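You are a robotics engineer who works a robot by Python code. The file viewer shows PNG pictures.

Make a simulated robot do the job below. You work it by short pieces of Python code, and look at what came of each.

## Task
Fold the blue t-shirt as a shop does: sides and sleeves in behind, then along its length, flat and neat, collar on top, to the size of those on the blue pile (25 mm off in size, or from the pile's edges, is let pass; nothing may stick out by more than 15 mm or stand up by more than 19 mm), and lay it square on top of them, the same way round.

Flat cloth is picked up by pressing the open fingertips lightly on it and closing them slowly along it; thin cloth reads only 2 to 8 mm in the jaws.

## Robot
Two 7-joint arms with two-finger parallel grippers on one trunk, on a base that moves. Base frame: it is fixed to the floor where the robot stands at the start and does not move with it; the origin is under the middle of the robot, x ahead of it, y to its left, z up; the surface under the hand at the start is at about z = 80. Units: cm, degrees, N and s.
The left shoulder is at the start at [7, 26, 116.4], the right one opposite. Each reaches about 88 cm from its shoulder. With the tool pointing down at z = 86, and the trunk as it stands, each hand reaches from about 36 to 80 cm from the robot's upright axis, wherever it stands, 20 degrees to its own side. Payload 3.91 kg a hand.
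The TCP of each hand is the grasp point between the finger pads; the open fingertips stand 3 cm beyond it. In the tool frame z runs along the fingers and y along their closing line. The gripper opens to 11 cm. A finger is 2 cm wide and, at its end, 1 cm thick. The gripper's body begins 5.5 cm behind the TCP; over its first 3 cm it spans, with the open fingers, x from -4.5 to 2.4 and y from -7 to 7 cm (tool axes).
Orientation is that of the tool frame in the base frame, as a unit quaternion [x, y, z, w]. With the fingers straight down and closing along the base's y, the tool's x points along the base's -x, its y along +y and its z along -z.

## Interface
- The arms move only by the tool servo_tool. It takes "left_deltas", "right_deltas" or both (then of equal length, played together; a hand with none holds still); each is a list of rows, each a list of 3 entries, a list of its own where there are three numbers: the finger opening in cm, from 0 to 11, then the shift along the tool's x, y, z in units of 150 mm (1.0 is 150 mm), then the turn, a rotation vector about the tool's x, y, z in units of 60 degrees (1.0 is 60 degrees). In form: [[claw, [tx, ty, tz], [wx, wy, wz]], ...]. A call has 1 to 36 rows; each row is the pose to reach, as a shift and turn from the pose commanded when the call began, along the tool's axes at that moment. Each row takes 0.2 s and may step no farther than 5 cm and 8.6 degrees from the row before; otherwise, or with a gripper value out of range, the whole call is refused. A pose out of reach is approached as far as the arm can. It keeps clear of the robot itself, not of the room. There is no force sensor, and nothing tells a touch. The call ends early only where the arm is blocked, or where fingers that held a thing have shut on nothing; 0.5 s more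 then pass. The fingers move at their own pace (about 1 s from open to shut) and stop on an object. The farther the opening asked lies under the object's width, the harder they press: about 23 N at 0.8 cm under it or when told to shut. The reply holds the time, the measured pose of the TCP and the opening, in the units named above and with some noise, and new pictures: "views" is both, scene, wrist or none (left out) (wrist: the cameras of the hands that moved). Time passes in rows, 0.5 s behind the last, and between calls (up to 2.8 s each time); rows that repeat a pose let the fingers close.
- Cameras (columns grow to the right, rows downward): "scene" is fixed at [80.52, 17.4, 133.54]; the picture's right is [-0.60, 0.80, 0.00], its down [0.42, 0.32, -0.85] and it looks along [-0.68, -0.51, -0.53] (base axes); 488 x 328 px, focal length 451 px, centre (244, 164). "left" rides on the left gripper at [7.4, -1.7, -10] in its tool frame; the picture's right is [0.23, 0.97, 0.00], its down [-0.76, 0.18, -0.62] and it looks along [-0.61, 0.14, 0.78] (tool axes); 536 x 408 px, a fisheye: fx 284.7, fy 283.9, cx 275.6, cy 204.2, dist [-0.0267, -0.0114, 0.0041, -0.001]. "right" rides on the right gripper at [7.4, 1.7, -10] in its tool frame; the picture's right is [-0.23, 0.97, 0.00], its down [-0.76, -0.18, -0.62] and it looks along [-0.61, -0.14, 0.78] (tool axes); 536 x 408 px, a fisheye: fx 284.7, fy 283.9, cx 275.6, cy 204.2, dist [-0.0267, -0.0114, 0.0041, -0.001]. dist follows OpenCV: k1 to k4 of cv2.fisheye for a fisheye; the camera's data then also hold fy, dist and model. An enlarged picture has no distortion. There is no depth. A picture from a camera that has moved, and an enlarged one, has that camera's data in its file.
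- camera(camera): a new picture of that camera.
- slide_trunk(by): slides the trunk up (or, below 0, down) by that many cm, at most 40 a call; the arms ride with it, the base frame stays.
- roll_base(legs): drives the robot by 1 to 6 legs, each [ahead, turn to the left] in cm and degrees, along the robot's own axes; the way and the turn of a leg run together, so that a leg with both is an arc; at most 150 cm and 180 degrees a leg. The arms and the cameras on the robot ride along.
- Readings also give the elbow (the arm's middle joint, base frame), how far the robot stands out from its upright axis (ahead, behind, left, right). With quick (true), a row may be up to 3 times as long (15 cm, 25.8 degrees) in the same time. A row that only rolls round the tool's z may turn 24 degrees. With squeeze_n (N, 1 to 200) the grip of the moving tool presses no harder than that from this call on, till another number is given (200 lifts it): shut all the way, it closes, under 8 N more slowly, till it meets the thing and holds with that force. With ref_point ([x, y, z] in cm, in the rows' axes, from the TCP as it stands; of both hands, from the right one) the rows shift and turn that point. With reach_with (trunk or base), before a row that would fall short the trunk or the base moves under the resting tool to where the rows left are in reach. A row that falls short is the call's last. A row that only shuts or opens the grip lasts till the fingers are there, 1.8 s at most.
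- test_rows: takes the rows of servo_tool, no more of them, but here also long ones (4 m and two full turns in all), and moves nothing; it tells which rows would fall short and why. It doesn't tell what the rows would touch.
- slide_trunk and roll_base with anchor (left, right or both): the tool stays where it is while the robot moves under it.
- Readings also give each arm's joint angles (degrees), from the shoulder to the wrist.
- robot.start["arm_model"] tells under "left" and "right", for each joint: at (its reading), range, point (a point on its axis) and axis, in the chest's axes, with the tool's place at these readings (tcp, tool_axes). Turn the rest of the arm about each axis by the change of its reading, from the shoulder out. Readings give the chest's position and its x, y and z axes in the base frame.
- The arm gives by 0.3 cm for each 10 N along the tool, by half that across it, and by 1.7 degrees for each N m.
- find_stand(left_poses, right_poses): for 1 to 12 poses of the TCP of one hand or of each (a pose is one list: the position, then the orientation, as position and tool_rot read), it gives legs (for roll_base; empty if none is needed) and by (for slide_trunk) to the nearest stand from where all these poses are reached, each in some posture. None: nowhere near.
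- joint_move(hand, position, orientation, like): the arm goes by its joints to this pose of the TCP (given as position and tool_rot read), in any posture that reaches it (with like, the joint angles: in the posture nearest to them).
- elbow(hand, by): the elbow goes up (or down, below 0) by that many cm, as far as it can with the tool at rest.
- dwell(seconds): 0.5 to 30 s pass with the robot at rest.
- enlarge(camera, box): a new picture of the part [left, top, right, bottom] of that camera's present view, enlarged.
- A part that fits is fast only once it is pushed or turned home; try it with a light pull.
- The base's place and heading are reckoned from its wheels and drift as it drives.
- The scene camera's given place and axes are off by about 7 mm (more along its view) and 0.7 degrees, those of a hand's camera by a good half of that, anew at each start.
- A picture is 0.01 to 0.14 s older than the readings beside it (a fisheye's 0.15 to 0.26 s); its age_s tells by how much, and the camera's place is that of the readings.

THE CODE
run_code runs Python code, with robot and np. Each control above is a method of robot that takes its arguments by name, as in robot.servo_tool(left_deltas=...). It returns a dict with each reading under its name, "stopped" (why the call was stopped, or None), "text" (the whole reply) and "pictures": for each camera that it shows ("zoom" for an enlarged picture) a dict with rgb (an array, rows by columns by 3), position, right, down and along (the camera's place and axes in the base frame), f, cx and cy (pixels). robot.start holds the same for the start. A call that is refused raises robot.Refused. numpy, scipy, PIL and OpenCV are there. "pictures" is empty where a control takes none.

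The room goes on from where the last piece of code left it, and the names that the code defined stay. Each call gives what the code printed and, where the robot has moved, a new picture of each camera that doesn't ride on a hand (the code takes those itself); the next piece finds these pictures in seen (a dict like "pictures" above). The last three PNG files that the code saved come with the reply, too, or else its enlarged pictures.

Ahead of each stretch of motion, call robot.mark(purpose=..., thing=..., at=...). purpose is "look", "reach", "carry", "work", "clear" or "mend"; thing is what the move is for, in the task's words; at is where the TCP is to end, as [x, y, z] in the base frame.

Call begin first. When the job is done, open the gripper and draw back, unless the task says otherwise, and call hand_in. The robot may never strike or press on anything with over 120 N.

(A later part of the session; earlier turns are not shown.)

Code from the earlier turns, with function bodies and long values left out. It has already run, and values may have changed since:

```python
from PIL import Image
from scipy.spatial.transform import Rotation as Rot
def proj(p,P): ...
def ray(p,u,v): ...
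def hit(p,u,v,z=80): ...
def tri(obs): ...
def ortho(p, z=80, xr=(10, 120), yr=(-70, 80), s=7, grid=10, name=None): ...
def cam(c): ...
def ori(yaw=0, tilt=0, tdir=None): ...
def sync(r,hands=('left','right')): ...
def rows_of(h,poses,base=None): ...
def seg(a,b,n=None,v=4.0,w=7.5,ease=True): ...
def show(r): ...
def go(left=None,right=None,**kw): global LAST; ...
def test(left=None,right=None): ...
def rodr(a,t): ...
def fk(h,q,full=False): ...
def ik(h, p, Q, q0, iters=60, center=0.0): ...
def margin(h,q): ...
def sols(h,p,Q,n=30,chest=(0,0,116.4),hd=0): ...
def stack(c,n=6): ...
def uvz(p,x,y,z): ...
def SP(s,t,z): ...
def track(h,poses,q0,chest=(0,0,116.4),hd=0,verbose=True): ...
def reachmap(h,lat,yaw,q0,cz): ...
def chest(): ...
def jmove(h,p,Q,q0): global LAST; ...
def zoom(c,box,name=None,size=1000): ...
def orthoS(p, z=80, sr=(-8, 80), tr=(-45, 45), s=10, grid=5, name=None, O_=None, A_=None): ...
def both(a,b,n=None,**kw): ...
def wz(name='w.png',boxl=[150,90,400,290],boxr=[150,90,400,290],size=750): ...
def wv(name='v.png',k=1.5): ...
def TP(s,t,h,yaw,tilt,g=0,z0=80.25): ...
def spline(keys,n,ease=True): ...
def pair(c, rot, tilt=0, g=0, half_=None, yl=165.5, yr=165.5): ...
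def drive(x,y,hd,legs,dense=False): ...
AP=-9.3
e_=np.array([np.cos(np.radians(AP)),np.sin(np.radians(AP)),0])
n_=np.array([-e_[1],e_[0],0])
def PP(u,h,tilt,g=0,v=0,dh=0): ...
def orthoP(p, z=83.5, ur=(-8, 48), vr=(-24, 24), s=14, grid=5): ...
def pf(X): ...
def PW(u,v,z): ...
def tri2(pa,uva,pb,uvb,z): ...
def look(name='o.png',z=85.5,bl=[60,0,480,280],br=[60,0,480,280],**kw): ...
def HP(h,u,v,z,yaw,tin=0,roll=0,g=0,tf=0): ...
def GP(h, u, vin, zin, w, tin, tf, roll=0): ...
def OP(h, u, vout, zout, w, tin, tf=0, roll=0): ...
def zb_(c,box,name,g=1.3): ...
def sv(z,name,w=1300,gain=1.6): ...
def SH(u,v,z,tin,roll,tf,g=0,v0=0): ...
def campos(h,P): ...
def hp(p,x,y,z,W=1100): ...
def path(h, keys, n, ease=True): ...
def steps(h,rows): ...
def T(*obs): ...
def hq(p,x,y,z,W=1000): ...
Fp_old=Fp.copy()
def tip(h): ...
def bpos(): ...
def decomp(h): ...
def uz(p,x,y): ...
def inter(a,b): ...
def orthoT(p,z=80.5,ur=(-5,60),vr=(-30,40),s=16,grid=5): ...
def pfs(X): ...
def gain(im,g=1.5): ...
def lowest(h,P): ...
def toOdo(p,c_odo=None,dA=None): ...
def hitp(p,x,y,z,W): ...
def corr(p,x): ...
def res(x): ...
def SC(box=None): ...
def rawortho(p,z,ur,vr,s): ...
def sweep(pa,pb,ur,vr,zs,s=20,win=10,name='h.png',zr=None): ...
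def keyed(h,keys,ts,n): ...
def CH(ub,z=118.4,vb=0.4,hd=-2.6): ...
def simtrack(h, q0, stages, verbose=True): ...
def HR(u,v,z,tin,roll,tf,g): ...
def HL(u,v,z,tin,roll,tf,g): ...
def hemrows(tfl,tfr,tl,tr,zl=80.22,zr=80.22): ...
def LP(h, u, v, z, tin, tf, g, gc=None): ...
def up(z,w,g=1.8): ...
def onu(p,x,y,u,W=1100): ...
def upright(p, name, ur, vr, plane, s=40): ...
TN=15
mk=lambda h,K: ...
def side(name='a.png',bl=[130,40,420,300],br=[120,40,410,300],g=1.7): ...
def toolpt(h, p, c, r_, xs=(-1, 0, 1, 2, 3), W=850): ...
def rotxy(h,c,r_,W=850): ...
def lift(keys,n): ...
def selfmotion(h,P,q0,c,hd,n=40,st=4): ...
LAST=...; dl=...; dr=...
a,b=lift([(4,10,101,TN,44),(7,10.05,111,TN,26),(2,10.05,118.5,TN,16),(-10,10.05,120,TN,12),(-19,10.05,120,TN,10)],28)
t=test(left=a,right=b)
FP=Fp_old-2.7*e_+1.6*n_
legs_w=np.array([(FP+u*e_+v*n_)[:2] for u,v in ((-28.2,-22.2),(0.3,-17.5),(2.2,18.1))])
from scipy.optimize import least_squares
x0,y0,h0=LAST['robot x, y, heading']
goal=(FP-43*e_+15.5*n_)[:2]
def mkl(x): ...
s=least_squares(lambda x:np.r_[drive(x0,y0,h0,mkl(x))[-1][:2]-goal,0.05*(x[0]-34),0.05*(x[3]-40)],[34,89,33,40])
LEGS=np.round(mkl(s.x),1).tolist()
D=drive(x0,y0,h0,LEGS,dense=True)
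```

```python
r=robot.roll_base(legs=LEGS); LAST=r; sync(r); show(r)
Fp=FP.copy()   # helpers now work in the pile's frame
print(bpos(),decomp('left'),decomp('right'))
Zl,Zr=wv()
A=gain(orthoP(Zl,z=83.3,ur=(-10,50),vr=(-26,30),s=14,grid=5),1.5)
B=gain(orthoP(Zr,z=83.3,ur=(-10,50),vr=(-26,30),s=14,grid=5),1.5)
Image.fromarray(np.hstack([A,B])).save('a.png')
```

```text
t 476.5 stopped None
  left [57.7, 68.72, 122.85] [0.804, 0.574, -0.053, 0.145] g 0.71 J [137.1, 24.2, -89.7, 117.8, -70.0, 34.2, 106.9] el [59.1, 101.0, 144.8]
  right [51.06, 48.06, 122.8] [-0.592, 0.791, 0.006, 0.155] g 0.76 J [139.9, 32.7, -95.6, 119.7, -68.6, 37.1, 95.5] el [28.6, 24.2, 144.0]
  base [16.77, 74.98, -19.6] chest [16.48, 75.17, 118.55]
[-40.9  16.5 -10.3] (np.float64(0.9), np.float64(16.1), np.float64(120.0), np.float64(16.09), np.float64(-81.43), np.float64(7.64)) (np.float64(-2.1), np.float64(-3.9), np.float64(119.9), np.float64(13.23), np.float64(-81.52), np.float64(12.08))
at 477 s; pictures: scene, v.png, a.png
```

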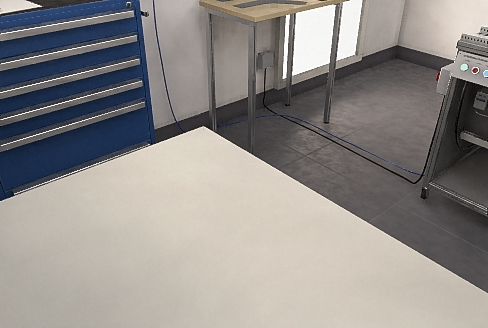

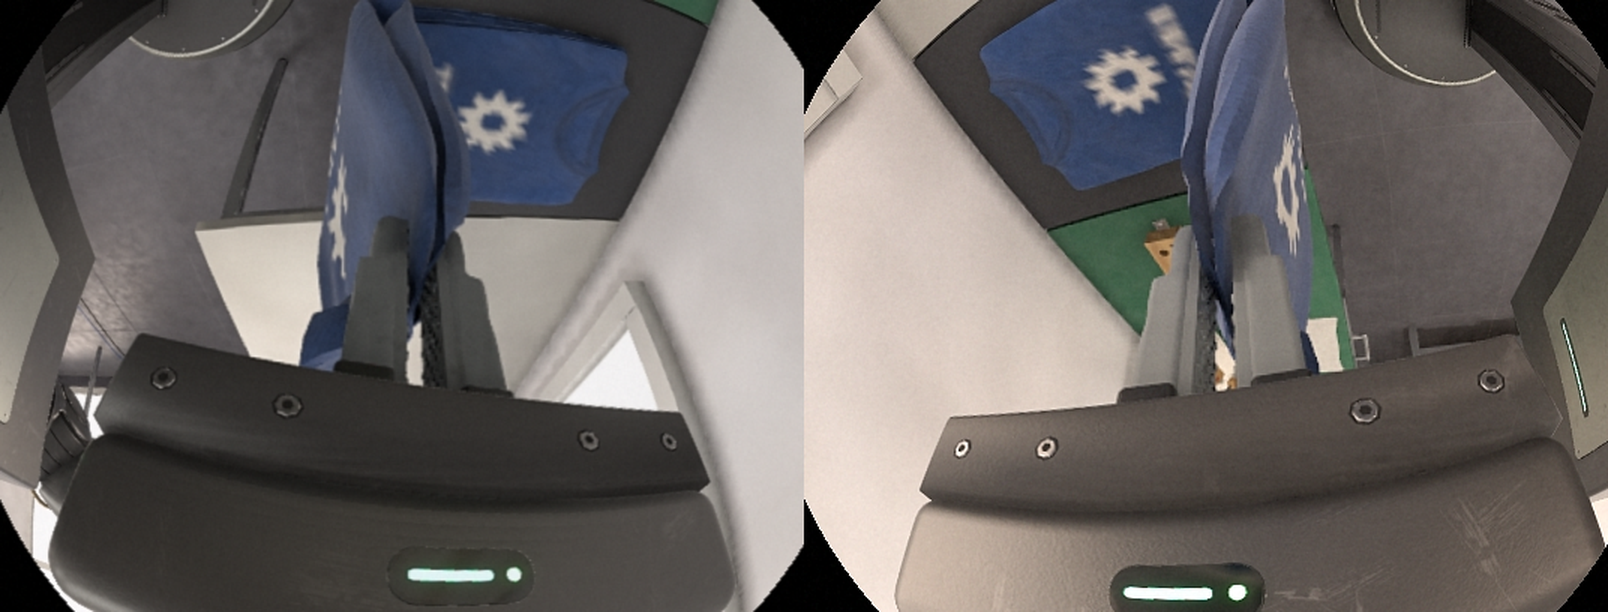

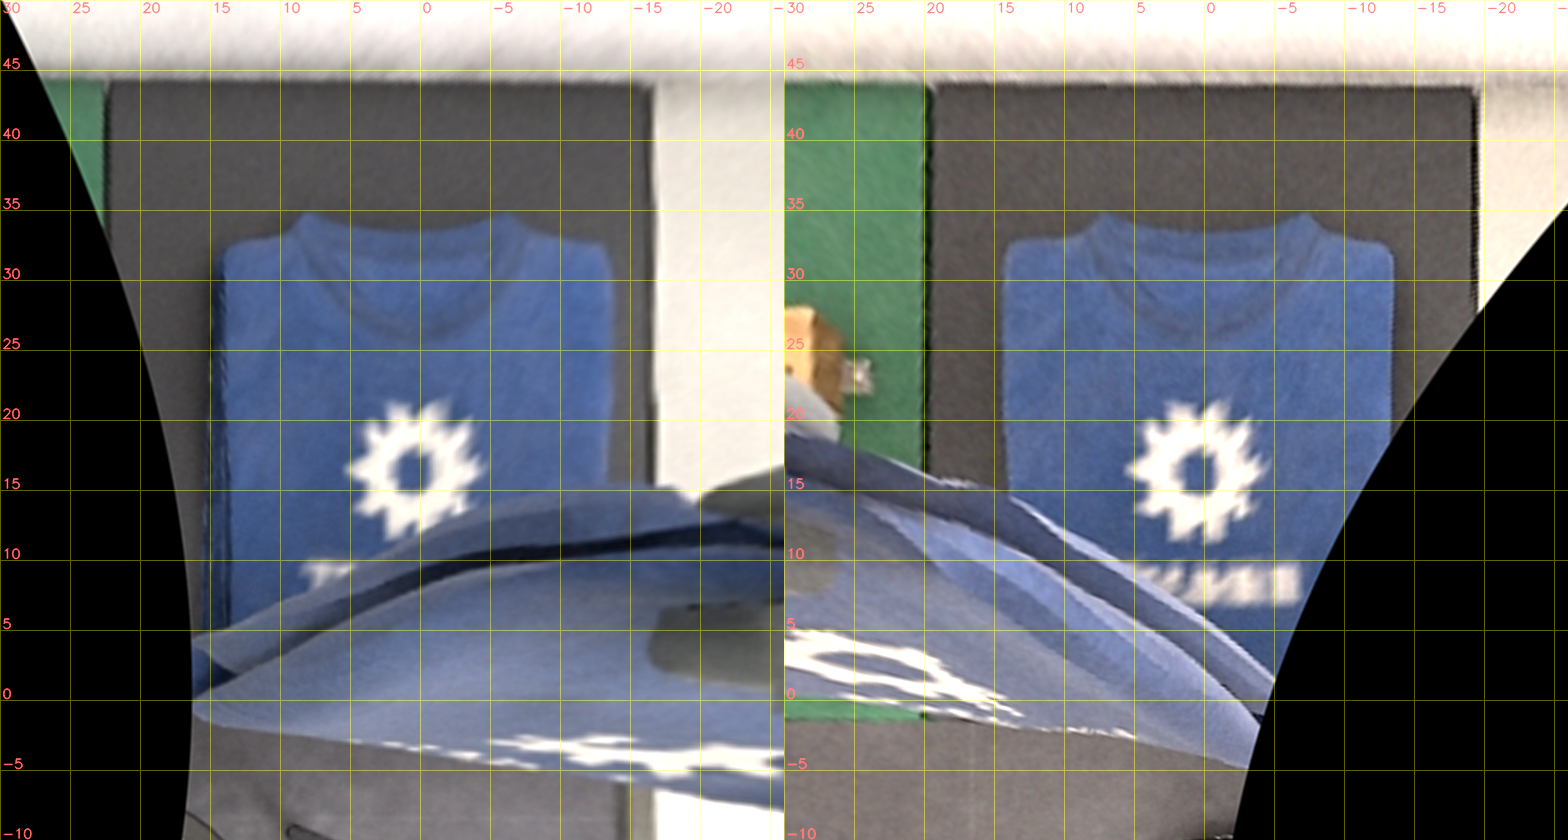

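```python
Pl=zoom('left',[260,0,460,170]); Pr=zoom('right',[80,0,290,170])
A=gain(orthoP(Pl,z=83.2,ur=(10,46),vr=(-20,20),s=22,grid=2),1.7)
B=gain(orthoP(Pr,z=83.2,ur=(10,46),vr=(-20,20),s=22,grid=2),1.7)
Image.fromarray(np.hstack([A,B])).save('a.png')
def CH(ub,z=118.4,vb=15.2,hd=-10.3):
    p=PW(ub,vb,z); return p,hd+AP
for ub in (-40.9,-34):
 for tfe in (-10,-18):
  print(ub,tfe)
  for h,sg in (('left',1),('right',-1)):
    v=0.3+sg*10.1
    st=[('touch',[(0,v,120,TN,-90,10),(0,v,113,TN,-90,5)],(ub,118.5),(ub,118.5),3),
        ('lay',[(0,v,113,TN,-90,5),(15,v,100,TN,-90,-8),(28.6,v,85.3,TN,-90,tfe)],(ub,118.5),(ub,118.5),10),
        ('off',[(28.6,v,85.3,TN,-90,tfe),(34,v,86.5,TN,-90,0)],(ub,118.5),(ub,118.5),4)]
    simtrack(h,LAST[h+'_joint angles'],st)
```

```text
-40.9 -10
  l touch [132.  17. -95. 120. -62.  26. 123.] minmargin 20 err 0.0 el [ -0.5  42.5 143. ] wr [ -1.8  16.1 134.2]
  l lay [  91.   -8. -147.   27.  -38.   64.   77.] minmargin 0 err 0.1 el [  6.2  26.3 116.8] wr [ 32.2  16.2 106.2]
  l off [  94.   -6. -147.   30.  -30.   55.   81.] minmargin 0 err 1.3 el [  6.6  27.5 118.3] wr [ 32.9  16.5 107.8]
  r touch [ 133.   38. -104.  118.  -67.   35.   78.] minmargin 16 err 0.0 el [-18.8 -36.3 139.5] wr [ -1.8 -15.5 134.2]
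  r lay [  93.   -3. -141.   29.  -39.   65.   55.] minmargin 6 err 6.1 el [ -0.8 -14.6 117.8] wr [ 26.9 -14.8 107. ]
  r off [  93.   -2. -141.   29.  -27.   59.   62.] minmargin 6 err 6.9 el [ -0.9 -15.4 118.3] wr [ 27.9 -15.  108.4]
-40.9 -18
  l touch [132.  17. -95. 120. -62.  26. 123.] minmargin 20 err 0.0 el [ -0.5  42.5 143. ] wr [ -1.8  16.1 134.2]
  l lay [  92.   -5. -146.   30.  -27.   71.   88.] minmargin 1 err 3.1 el [  6.7  27.9 117.2] wr [ 32.8  16.8 105.9]
  l off [  94.   -5. -146.   31.  -30.   54.   81.] minmargin 1 err 2.9 el [  6.7  27.8 118.6] wr [ 32.7  16.5 107.8]
  r touch [ 133.   38. -104.  118.  -67.   35.   78.] minmargin 16 err 0.0 el [-18.8 -36.3 139.5] wr [ -1.8 -15.5 134.2]
  r lay [  88.   -8. -143.   14.  -53.   75.   43.] minmargin 4 err 8.0 el [ -0.9 -11.4 114.5] wr [ 26.5 -15.3 106.7]
  r off [  87.   -8. -143.   10.  -36.   69.   52.] minmargin 4 err 8.1 el [ -0.9 -11.4 114.3] wr [ 28.2 -15.1 108.3]
-34 -10
  l touch [134.  15. -88. 130. -60.  26. 139.] minmargin 14 err 0.0 el [  5.   41.2 144.6] wr [ -1.8  16.1 134.2]
  l lay [  93.    5. -112.   54.  -64.   30.   65.] minmargin 17 err 0.0 el [ 15.   33.4 119.1] wr [ 32.3  16.1 106.2]
  l off [  92.    4. -109.   47.  -65.   23.   59.] minmargin 19 err 0.0 el [ 14.8  32.5 119. ] wr [ 34.   16.1 107.7]
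  r touch [134.  44. -96. 132. -67.  37.  89.] minmargin 12 err 0.0 el [-15.1 -39.  138.8] wr [ -1.8 -15.5 134.2]
  r lay [  94.   -3. -145.   34.  -50.   64.   45.] minmargin 2 err 0.1 el [  6.1 -14.8 118.7] wr [ 32.2 -15.5 106.2]
  r off [  93.   -4. -146.   28.  -41.   61.   49.] minmargin 1 err 0.1 el [  6.1 -14.1 118. ] wr [ 33.9 -15.5 107.8]
-34 -18
  l touch [134.  15. -88. 130. -60.  26. 139.] minmargin 14 err 0.0 el [  5.   41.2 144.6] wr [ -1.8  16.1 134.2]
  l lay [  93.   -2. -128.   41.  -60.   53.   65.] minmargin 17 err 0.0 el [ 14.   29.  118.8] wr [ 35.1  16.1 105.5]
  l off [  92.    4. -109.   47.  -65.   23.   59.] minmargin 19 err 0.0 el [ 14.8  32.5 119. ] wr [ 34.   16.1 107.7]
  r touch [134.  44. -96. 132. -67.  37.  89.] minmargin 12 err 0.0 el [-15.1 -39.  138.8] wr [ -1.8 -15.5 134.2]
  r lay [  94.   -1. -135.   38.  -59.   61.   43.] minmargin 12 err 4.6 el [  5.9 -15.9 119.2] wr [ 31.  -14.6 106.3]
  r off [  93.   -4. -146.   28.  -41.   61.   49.] minmargin 0 err 2.7 el [  6.1 -14.1 118. ] wr [ 33.9 -15.5 107.8]
at 477 s; pictures: a.png
```

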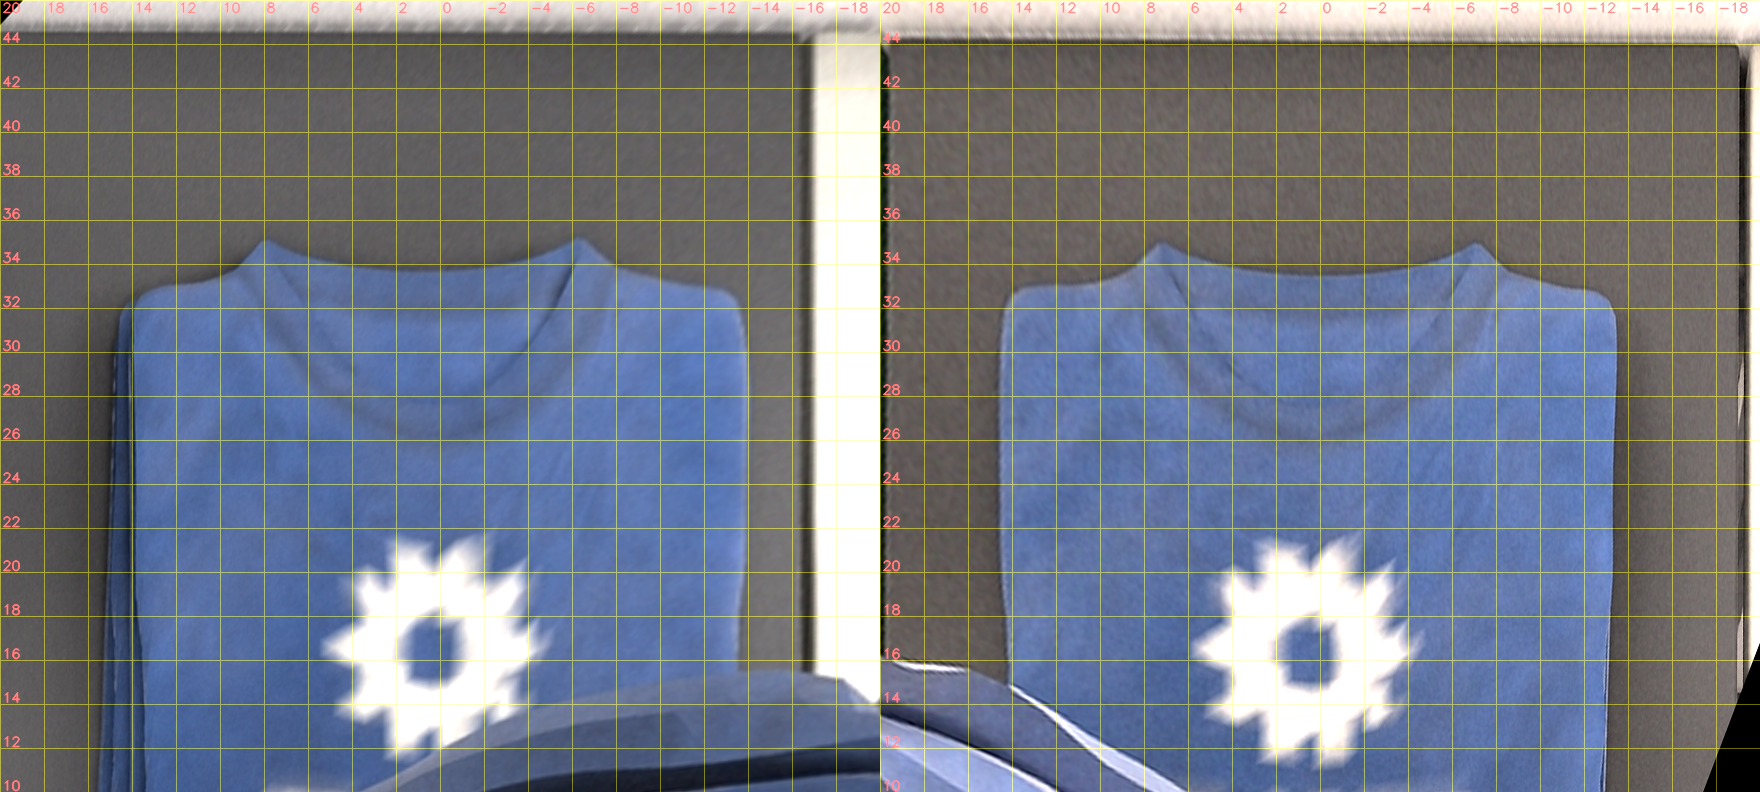

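```python
Fp=FP+0.2*e_+0.45*n_
print(bpos())
for ub,vb,hd,zc in ((-34,15,-6,118.5),(-34,15,-4,118.5),(-34,15,-6,112),(-33.5,14.7,-7,112)):
 for tfe in (-14,):
  print(ub,vb,hd,zc,tfe)
  for h,sg in (('left',1),('right',-1)):
    v=sg*10.1; c=(ub,zc,vb,hd)
    st=[('touch',[(0,v,120,TN,-90,10),(0,v,113,TN,-90,5)],c,c,3),
        ('lay',[(0,v,113,TN,-90,5),(15,v,100,TN,-90,-8),(28.6,v,85.3,TN,-90,tfe)],c,c,14),
        ('off',[(28.6,v,85.3,TN,-90,tfe),(35,v,86.5,TN,-90,3)],c,c,6)]
    simtrack(h,LAST[h+'_joint angles'],st)
```

```text
[-41.1  16.  -10.3]
-34 15 -6 118.5 -14
  l touch [133.  11. -88. 127. -60.  26. 134.] minmargin 17 err 0.0 el [  3.4  41.4 144.4] wr [ -1.8  15.8 134.2]
  l lay [  93.   -8. -129.   38.  -57.   52.   66.] minmargin 15 err 0.0 el [ 11.8  28.6 118.7] wr [ 33.7  15.8 105.9]
  l off [  92.   -6. -114.   35.  -62.   28.   55.] minmargin 15 err 0.0 el [ 12.1  29.6 118.5] wr [ 33.9  15.8 107.7]
  r touch [136.  49. -96. 136. -69.  38.  92.] minmargin 8 err 0.0 el [-13.7 -40.  137.9] wr [ -1.8 -15.8 134.2]
  r lay [  95.    2. -146.   36.  -52.   66.   44.] minmargin 1 err 0.1 el [  8. -15. 119.] wr [ 33.7 -15.8 105.9]
  r off [  93.    5. -127.   32.  -59.   44.   33.] minmargin 3 err 0.1 el [  7.9 -16.3 118.7] wr [ 33.8 -15.8 107.7]
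-34 15 -4 118.5 -14
  l touch [133.   9. -88. 125. -60.  26. 132.] minmargin 19 err 0.0 el [  2.6  41.6 144.4] wr [ -1.8  15.8 134.2]
  l lay [  93.  -12. -135.   36.  -50.   57.   71.] minmargin 11 err 0.0 el [ 10.6  28.  118.5] wr [ 33.7  15.8 105.9]
  l off [  93.  -11. -123.   32.  -57.   36.   59.] minmargin 11 err 0.0 el [ 10.8  28.4 118.5] wr [ 33.8  15.8 107.7]
  r touch [137.  51. -95. 138. -70.  39.  94.] minmargin 6 err 0.0 el [-13.  -40.3 137.4] wr [ -1.8 -15.8 134.2]
  r lay [  95.    6. -141.   38.  -59.   61.   40.] minmargin 6 err 0.0 el [  8.9 -15.8 119.3] wr [ 33.7 -15.8 105.9]
  r off [  93.   10. -119.   36.  -64.   37.   30.] minmargin 9 err 0.0 el [  8.6 -17.8 118.9] wr [ 33.9 -15.8 107.7]
-34 15 -6 112 -14
  l touch [139.  12. -85. 119. -62.  36. 130.] minmargin 19 err 0.0 el [  0.4  42.8 140.7] wr [ -1.8  15.8 134.2]
  l lay [ 101.   -7. -128.   43.  -59.   55.   68.] minmargin 16 err 0.0 el [ 11.7  29.5 117.1] wr [ 33.7  15.8 105.9]
  l off [  99.   -5. -116.   40.  -63.   33.   59.] minmargin 16 err 0.0 el [ 12.   30.3 116.8] wr [ 33.9  15.8 107.7]
  r touch [145.  47. -97. 128. -72.  48.  88.] minmargin 9 err 0.0 el [-16.  -38.6 134.9] wr [ -1.8 -15.8 134.2]
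  r lay [ 102.    3. -147.   41.  -55.   69.   44.] minmargin 0 err 0.0 el [  7.6 -15.5 117.5] wr [ 33.7 -15.8 105.9]
  r off [ 100.    6. -128.   36.  -62.   47.   34.] minmargin 3 err 0.0 el [  7.5 -16.9 116.8] wr [ 33.9 -15.8 107.7]
-33.5 14.7 -7 112 -14
  l touch [140.  14. -84. 121. -63.  36. 132.] minmargin 19 err 0.0 el [  1.2  42.7 140.8] wr [ -1.8  15.8 134.2]
  l lay [ 101.   -3. -123.   47.  -62.   49.   67.] minmargin 20 err 0.0 el [ 13.1  30.6 117.3] wr [ 33.7  15.8 105.9]
  l off [  99.   -1. -112.   46.  -65.   28.   60.] minmargin 19 err 0.0 el [ 13.4  31.8 117.1] wr [ 33.9  15.8 107.7]
  r touch [144.  46. -96. 128. -71.  48.  89.] minmargin 10 err 0.0 el [-15.9 -38.8 135.1] wr [ -1.8 -15.8 134.2]
  r lay [ 102.    1. -146.   42.  -55.   68.   45.] minmargin 1 err 0.0 el [  7.6 -15.8 117.6] wr [ 33.7 -15.8 105.9]
  r off [ 100.    5. -127.   36.  -62.   47.   34.] minmargin 3 err 0.0 el [  7.6 -17.2 116.9] wr [ 33.9 -15.8 107.7]
at 477 s; pictures: none, as the robot has not moved
```

```python
r=robot.roll_base(legs=[[7.1,5.8]],anchor='both'); LAST=r; sync(r); show(r)
dl=decomp('left'); dr=decomp('right'); print(dl,dr,bpos())
print('spacing',np.linalg.norm(tip('left')-tip('right')))
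hw=10.1
a=path('left',[dl,(0.5,hw,115.5,TN,-90,4)],8); b=path('right',[dr,(0.5,-hw,115.5,TN,-90,4)],8)
t=test(left=a,right=b)
if 'every row is in reach' in t['text'] and not r['stopped']:
    r=go(left=a,right=b)
    Zl,Zr=wv()
    A=gain(orthoP(Zl,z=83.3,ur=(-10,50),vr=(-26,30),s=14,grid=5),1.5)
    B=gain(orthoP(Zr,z=83.3,ur=(-10,50),vr=(-26,30),s=14,grid=5),1.5)
    Image.fromarray(np.hstack([A,B])).save('a.png')
```

```text
t 479.9 stopped None
  left [57.62, 68.67, 122.85] [0.805, 0.573, -0.053, 0.147] g 0.71 J [138.2, 20.1, -82.0, 125.1, -66.3, 35.3, 117.5] el [62.2, 100.5, 146.1]
  right [50.9, 48.03, 122.81] [-0.589, 0.794, 0.005, 0.152] g 0.76 J [146.5, 41.4, -88.3, 137.0, -66.5, 43.1, 115.4] el [34.2, 20.1, 144.0]
  base [23.65, 73.1, -14.3] chest [23.24, 73.14, 118.53]
(np.float64(0.6), np.float64(15.6), np.float64(120.0), np.float64(16.25), np.float64(-81.3), np.float64(7.78)) (np.float64(-2.5), np.float64(-4.4), np.float64(119.9), np.float64(12.86), np.float64(-81.08), np.float64(11.96)) [-34.   15.3  -5. ]
spacing 20.23907112493061
every row is in reach
t 482.8 stopped None
  left [56.79, 63.19, 118.38] [0.76, 0.636, -0.077, 0.111] g 0.71 J [132.1, 10.6, -84.0, 120.7, -65.0, 29.9, 128.6] el [64.3, 93.6, 144.1]
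  right [53.41, 41.74, 118.41] [-0.644, 0.753, 0.056, 0.123] g 0.76 J [138.5, 48.8, -95.4, 131.8, -72.4, 42.2, 89.3] el [34.8, 16.1, 138.7]
  base [23.65, 73.1, -14.3] chest [23.25, 73.14, 118.53]
at 483 s; pictures: scene, v.png, a.png
```

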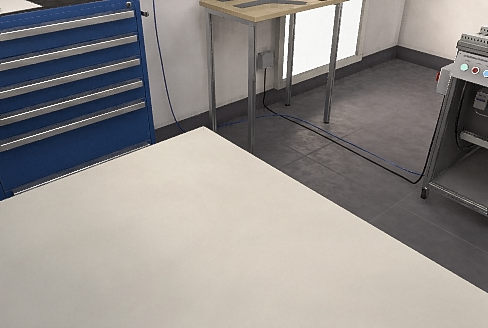

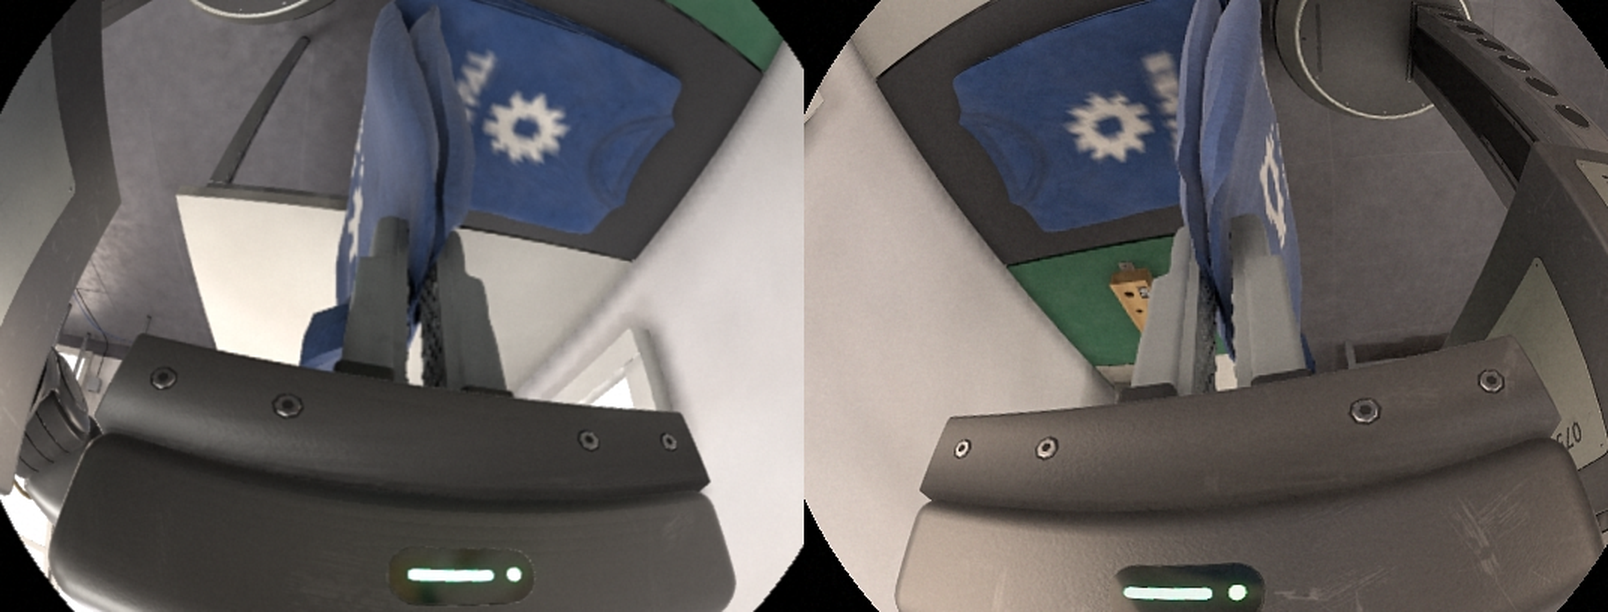

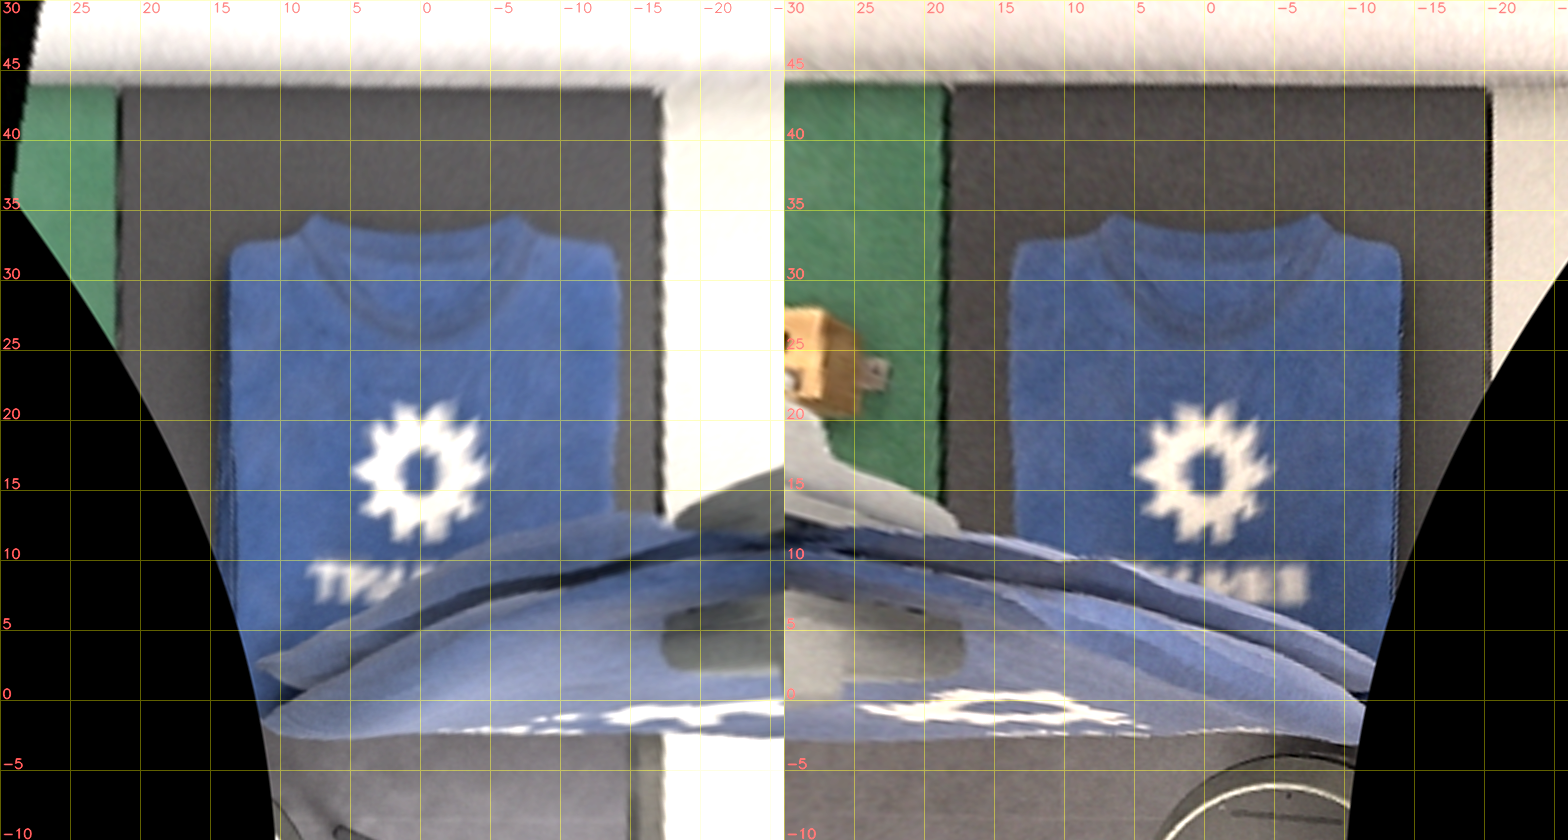

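```python
a=zoom('left',[190,0,370,260]); b=zoom('right',[190,0,370,260])
Image.fromarray(np.hstack([up(a,850,1.8)[::-1,::-1],up(b,850,1.8)[::-1,::-1]])).save('a.png')
a2=zoom('left',[220,0,320,70]); b2=zoom('right',[230,0,330,70])
Image.fromarray(np.hstack([up(a2,800,1.8),up(b2,800,1.8)])).save('b.png')
print(a['rgb'].shape,a2['rgb'].shape)
```

```text
(536, 536, 3) (536, 536, 3)
at 483 s; pictures: a.png, b.png
```

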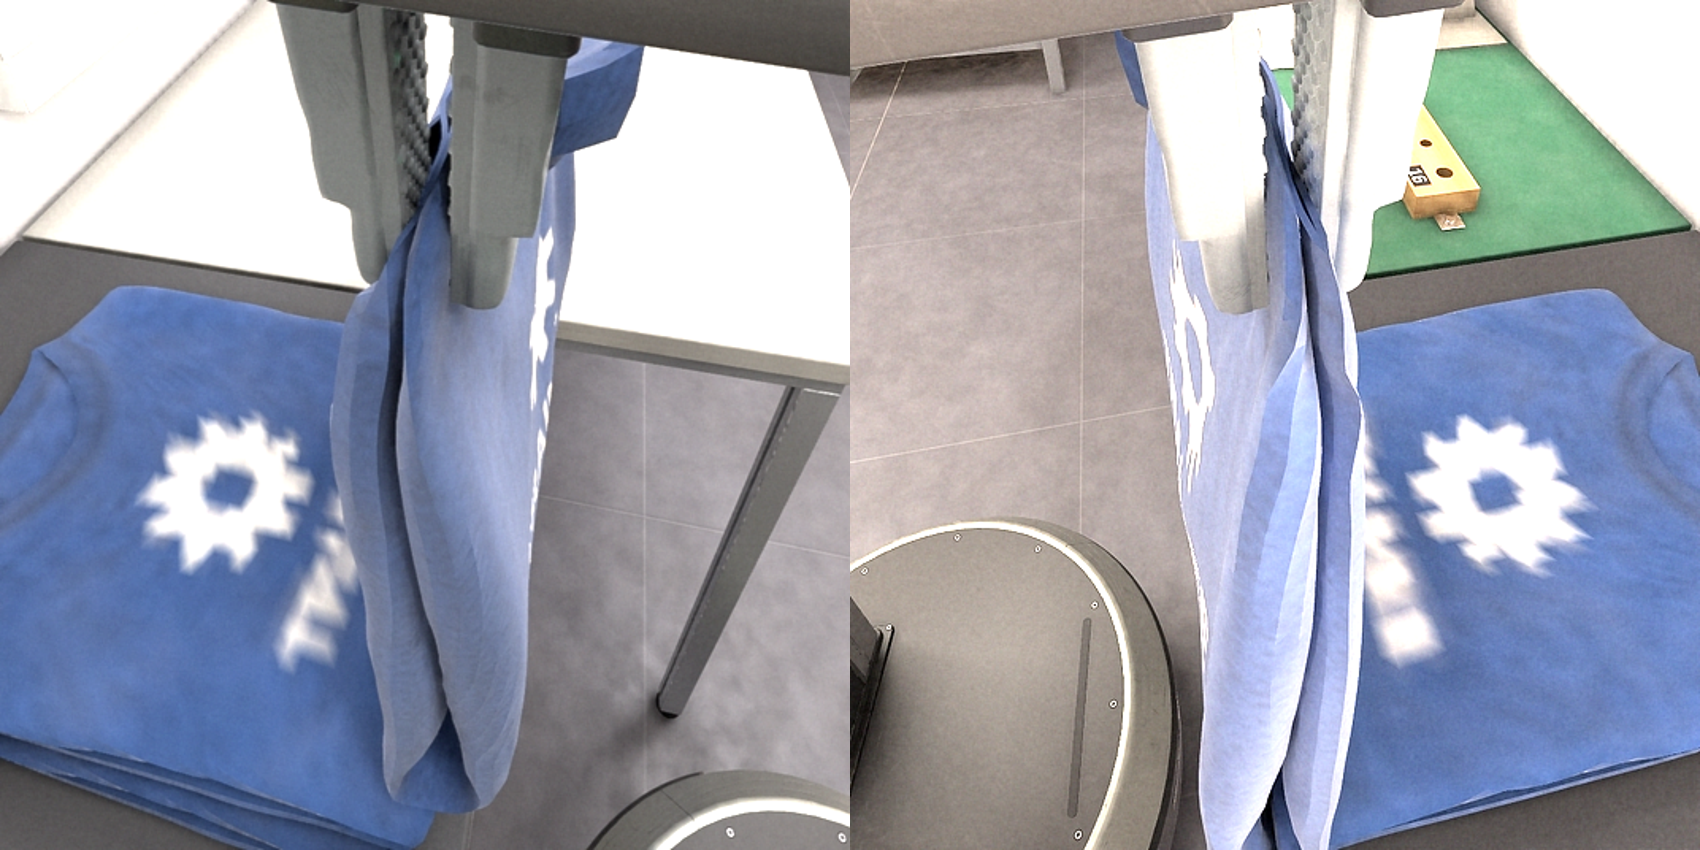

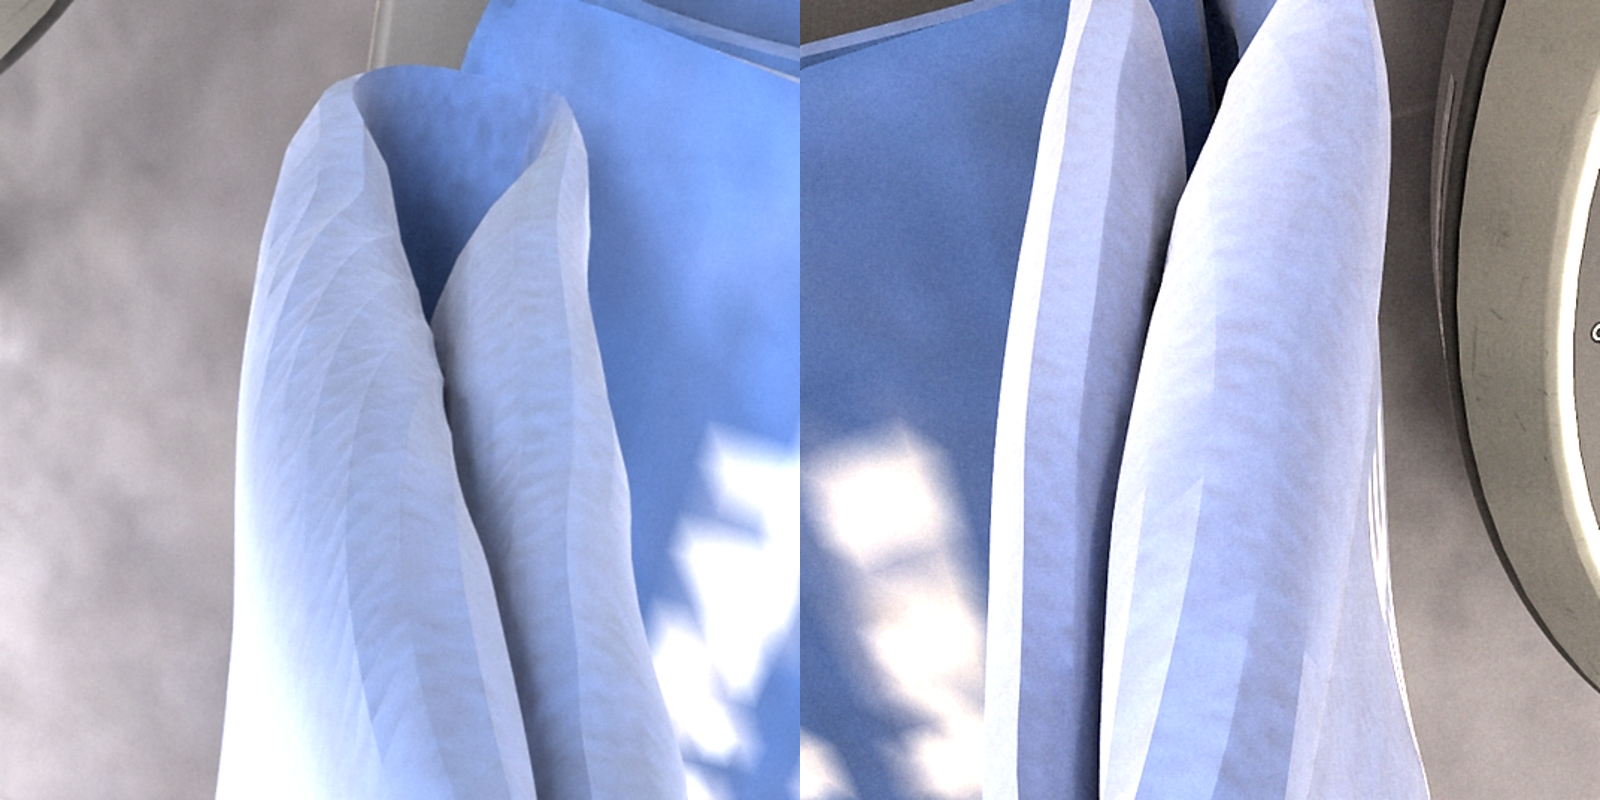

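```python
for z in (86.5,87.5): print('left bottom',hp(a2,440,68,z,800),hp(a2,345,80,z,800),hp(a2,565,100,z,800))
robot.mark(purpose='carry',thing='folded blue t-shirt onto the blue pile',at=list(map(float,PW(29.3,10,88.2))))
dl=decomp('left'); dr=decomp('right')
K=[(-0.4,113.2,3),(0.0,111.7,2),(3.5,109.7,0),(10,105.5,-4),(17,99,-8)]
vc=0.2
a=path('left',[dl]+[(u,vc+hw,z,TN,-90,tf) for u,z,tf in K],16); b=path('right',[dr]+[(u,vc-hw,z,TN,-90,tf) for u,z,tf in K],16)
print(steps('left',a)); t=test(left=a,right=b)
if 'every row is in reach' in t['text']:
    r=go(left=a,right=b)
    Zl,Zr=wv()
    A=gain(orthoP(Zl,z=84,ur=(-8,40),vr=(-20,20),s=18,grid=2),1.5)
    B=gain(orthoP(Zr,z=84,ur=(-8,40),vr=(-20,20),s=18,grid=2),1.5)
    Image.fromarray(np.hstack([A,B])).save('a.png')
```

```text
left bottom [ 0.1 12.4 86.5] [-1.4 11.9 86.5] [ 2.3 12.5 86.5]
left bottom [ 0.1 12.6 87.5] [-1.4 12.2 87.5] [ 2.2 12.7 87.5]
(np.float64(1.89), np.float64(0.97))
every row is in reach
t 486.8 stopped None
  left [73.7, 60.67, 101.83] [0.749, 0.646, -0.145, 0.031] g 0.71 J [110.6, 8.5, -106.9, 89.6, -60.0, 28.7, 93.2] el [71.7, 90.4, 131.0]
  right [70.3, 39.13, 101.87] [-0.635, 0.759, 0.135, 0.057] g 0.76 J [113.2, 31.2, -113.4, 92.6, -68.8, 33.8, 59.5] el [50.0, 21.8, 130.7]
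  base [23.65, 73.1, -14.3] chest [23.22, 73.14, 118.5]
at 487 s; pictures: scene, v.png, a.png
```

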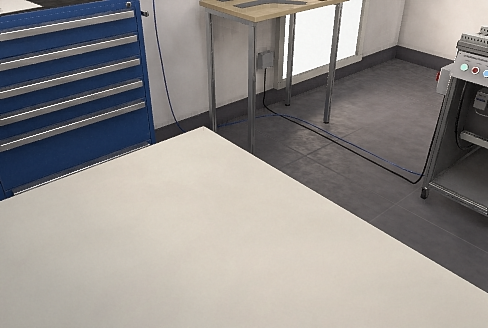

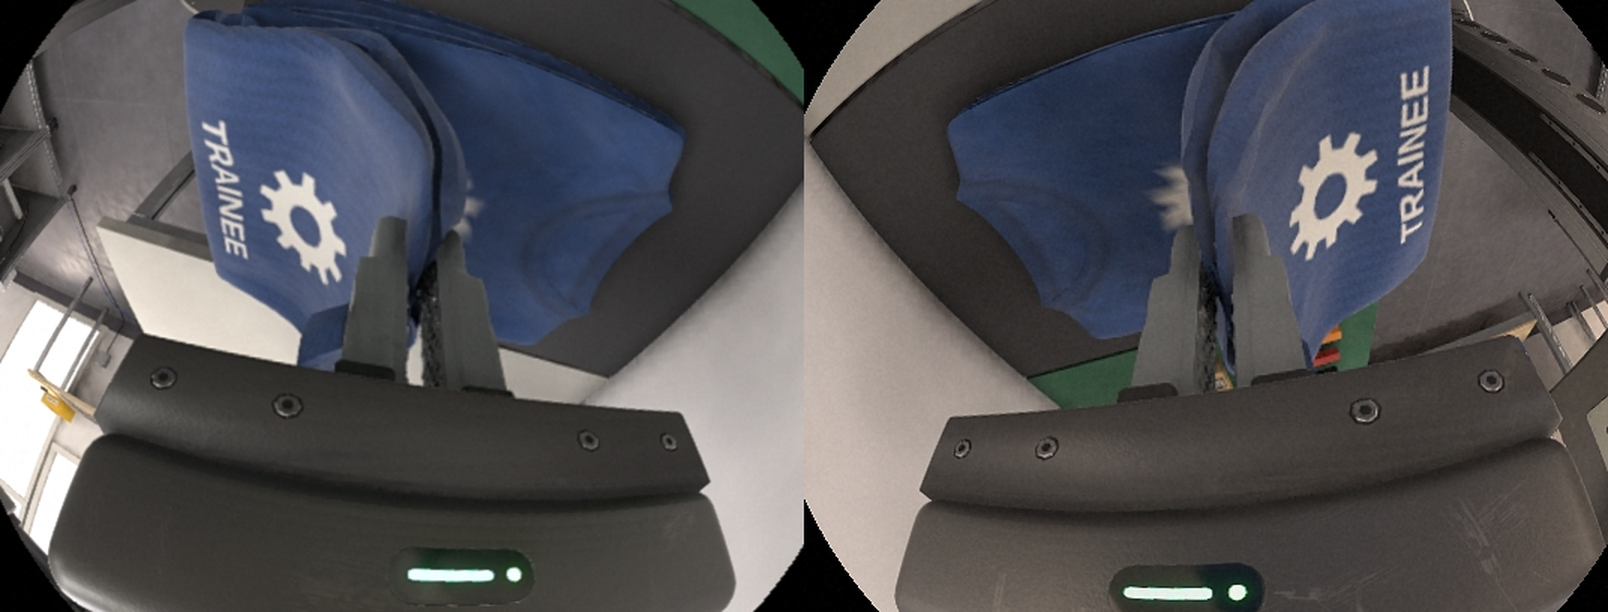

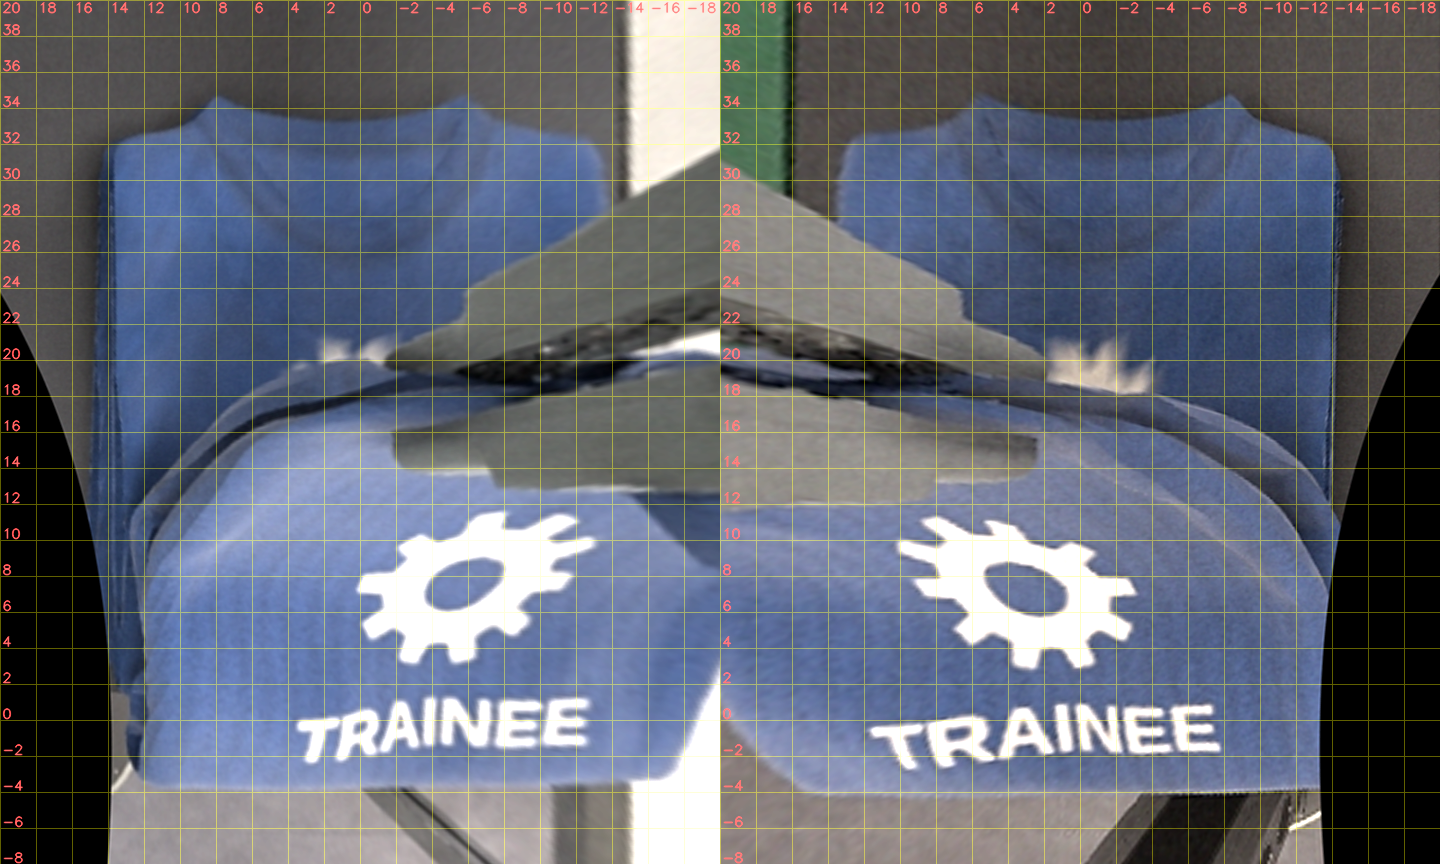

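```python
a=zoom('left',[100,0,300,210]); b=zoom('right',[270,0,470,220])
Image.fromarray(np.hstack([up(a,900,1.8),up(b,900,1.8)])).save('a.png')
```

```text
at 488 s; pictures: a.png
```

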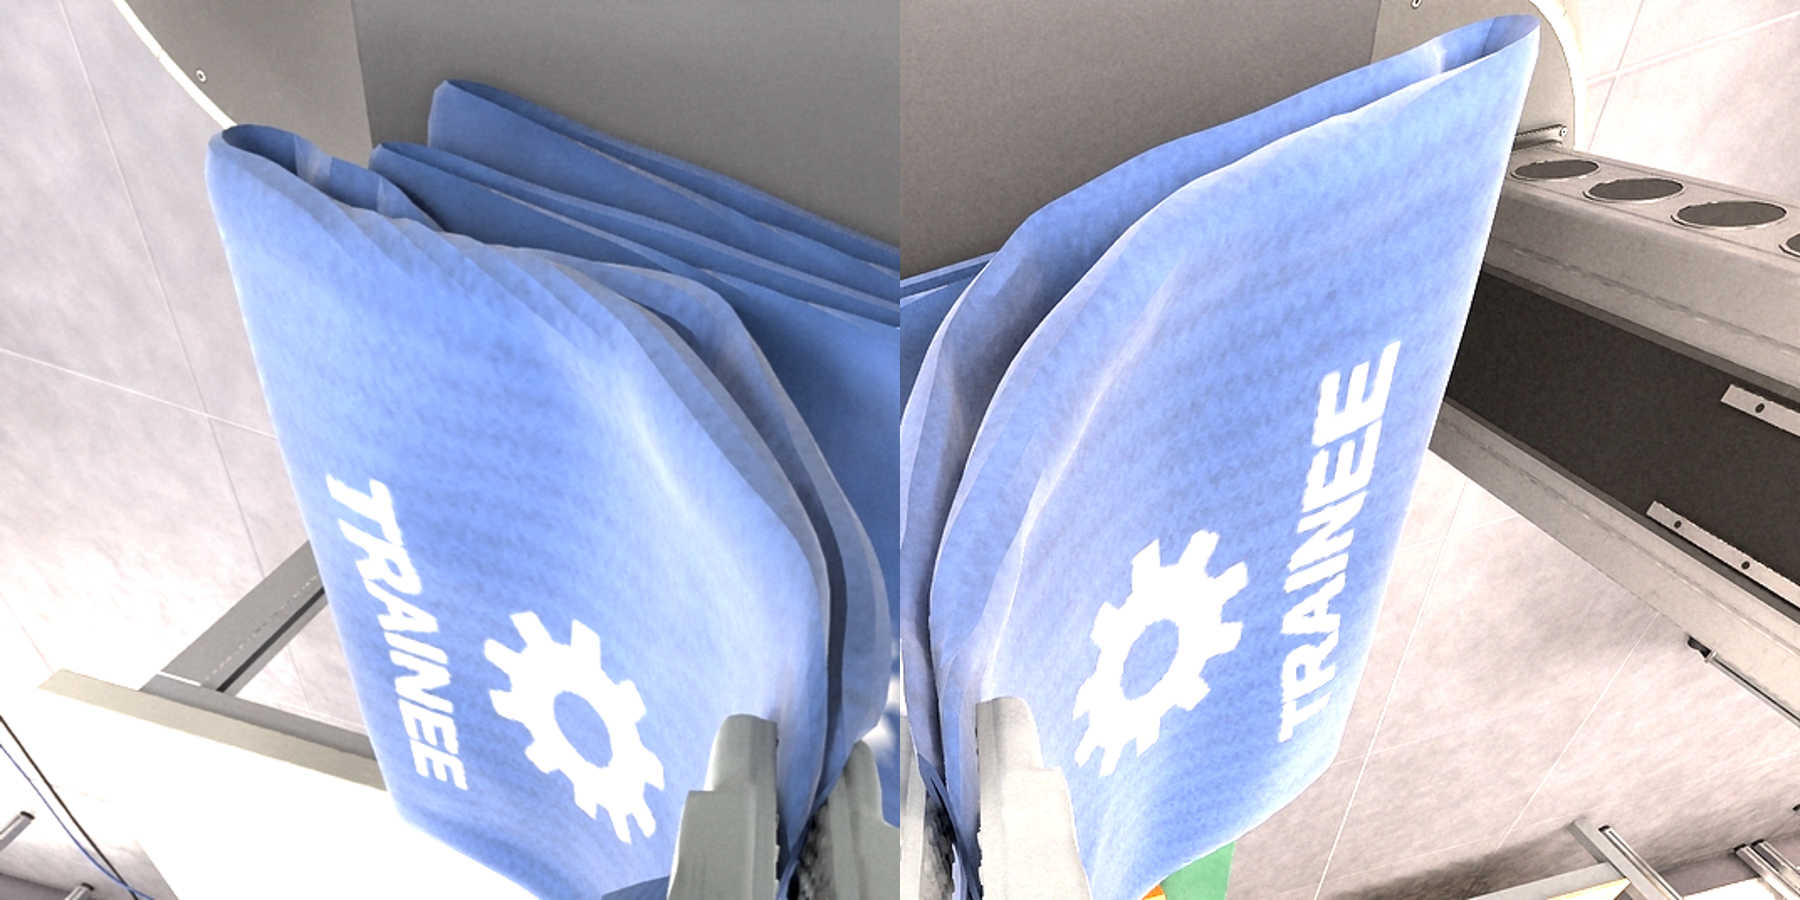

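```python
W=900
print('L fold corner',T((a,209,148,W),(b,1333-900,762,W)))
print('R fold corner',T((a,397,812,W),(b,1538-900,30,W)))
print('gear',T((a,583,732,W),(b,1152-900,660,W)))
print('T top-left',T((a,388,482,W),(b,1280-900,741,W)),'E bottom-right',T((a,416,773,W),(b,1400-900,342,W)))
for z in (81,82,82.5,83): print(z,'pile top corner',hp(a,372,150,z,W),'pile low corner',hp(a,436,88,z,W))
print('table edge',hp(a,365,80,80,W),hp(b,1377-900,40,80,W))
for z in (83.5,84.5,85.5): print(z,'L edge',[tuple(hp(a,x,y,z,W)) for x,y in ((240,125),(380,178),(560,262),(710,292))],'R edge',[tuple(hp(b,x-900,y,z,W)) for x,y in ((1520,15),(1300,90),(1150,148),(1030,215))])
```

```text
L fold corner (array([-2.3, 12.5, 85.7]), array([[-9.7, -1. ],
       [-4.2, -0.7]]))
R fold corner (array([ -2.3, -15. ,  85.2]), array([[-2.2,  0.5],
       [-5.4,  1.2]]))
gear (array([ 9.1, -1.2, 88.6]), array([[-3.6, -0.1],
       [-3.6,  0.3]]))
T top-left (array([ 2.7,  6.4, 88.2]), array([[-5.1,  0. ],
       [-3.3, -0.4]])) E bottom-right (array([ 0.4, -9.1, 86.8]), array([[-2.2,  0.3],
       [-3.5,  0.3]]))
81 pile top corner [-0.1 12.3 81. ] pile low corner [ 2.1 14.2 81. ]
82 pile top corner [ 0.5 12.6 82. ] pile low corner [ 2.6 14.4 82. ]
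82.5 pile top corner [ 0.8 12.8 82.5] pile low corner [ 2.9 14.6 82.5]
83 pile top corner [ 1.1 12.9 83. ] pile low corner [ 3.1 14.7 83. ]
table edge [-0.6 13.6 80. ] [ -1.3 -14.8  80. ]
83.5 L edge [(np.float64(-2.4), np.float64(12.6), np.float64(83.5)), (np.float64(1.5), np.float64(12.5), np.float64(83.5)), (np.float64(6.7), np.float64(11.9), np.float64(83.5)), (np.float64(11.1), np.float64(12.4), np.float64(83.5))] R edge [(np.float64(-3.2), np.float64(-15.0), np.float64(83.5)), (np.float64(2.8), np.float64(-15.0), np.float64(83.5)), (np.float64(7.1), np.float64(-14.9), np.float64(83.5)), (np.float64(10.7), np.float64(-14.4), np.float64(83.5))]
84.5 L edge [(np.float64(-1.7), np.float64(12.9), np.float64(84.5)), (np.float64(2.1), np.float64(12.8), np.float64(84.5)), (np.float64(7.0), np.float64(12.3), np.float64(84.5)), (np.float64(11.3), np.float64(12.8), np.float64(84.5))] R edge [(np.float64(-2.5), np.float64(-15.2), np.float64(84.5)), (np.float64(3.4), np.float64(-15.2), np.float64(84.5)), (np.float64(7.5), np.float64(-15.1), np.float64(84.5)), (np.float64(10.9), np.float64(-14.6), np.float64(84.5))]
85.5 L edge [(np.float64(-1.0), np.float64(13.2), np.float64(85.5)), (np.float64(2.6), np.float64(13.1), np.float64(85.5)), (np.float64(7.4), np.float64(12.6), np.float64(85.5)), (np.float64(11.5), np.float64(13.1), np.float64(85.5))] R edge [(np.float64(-1.7), np.float64(-15.4), np.float64(85.5)), (np.float64(3.9), np.float64(-15.4), np.float64(85.5)), (np.float64(7.9), np.float64(-15.3), np.float64(85.5)), (np.float64(11.2), np.float64(-14.8), np.float64(85.5))]
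at 488 s; pictures: none, as the robot has not moved
```

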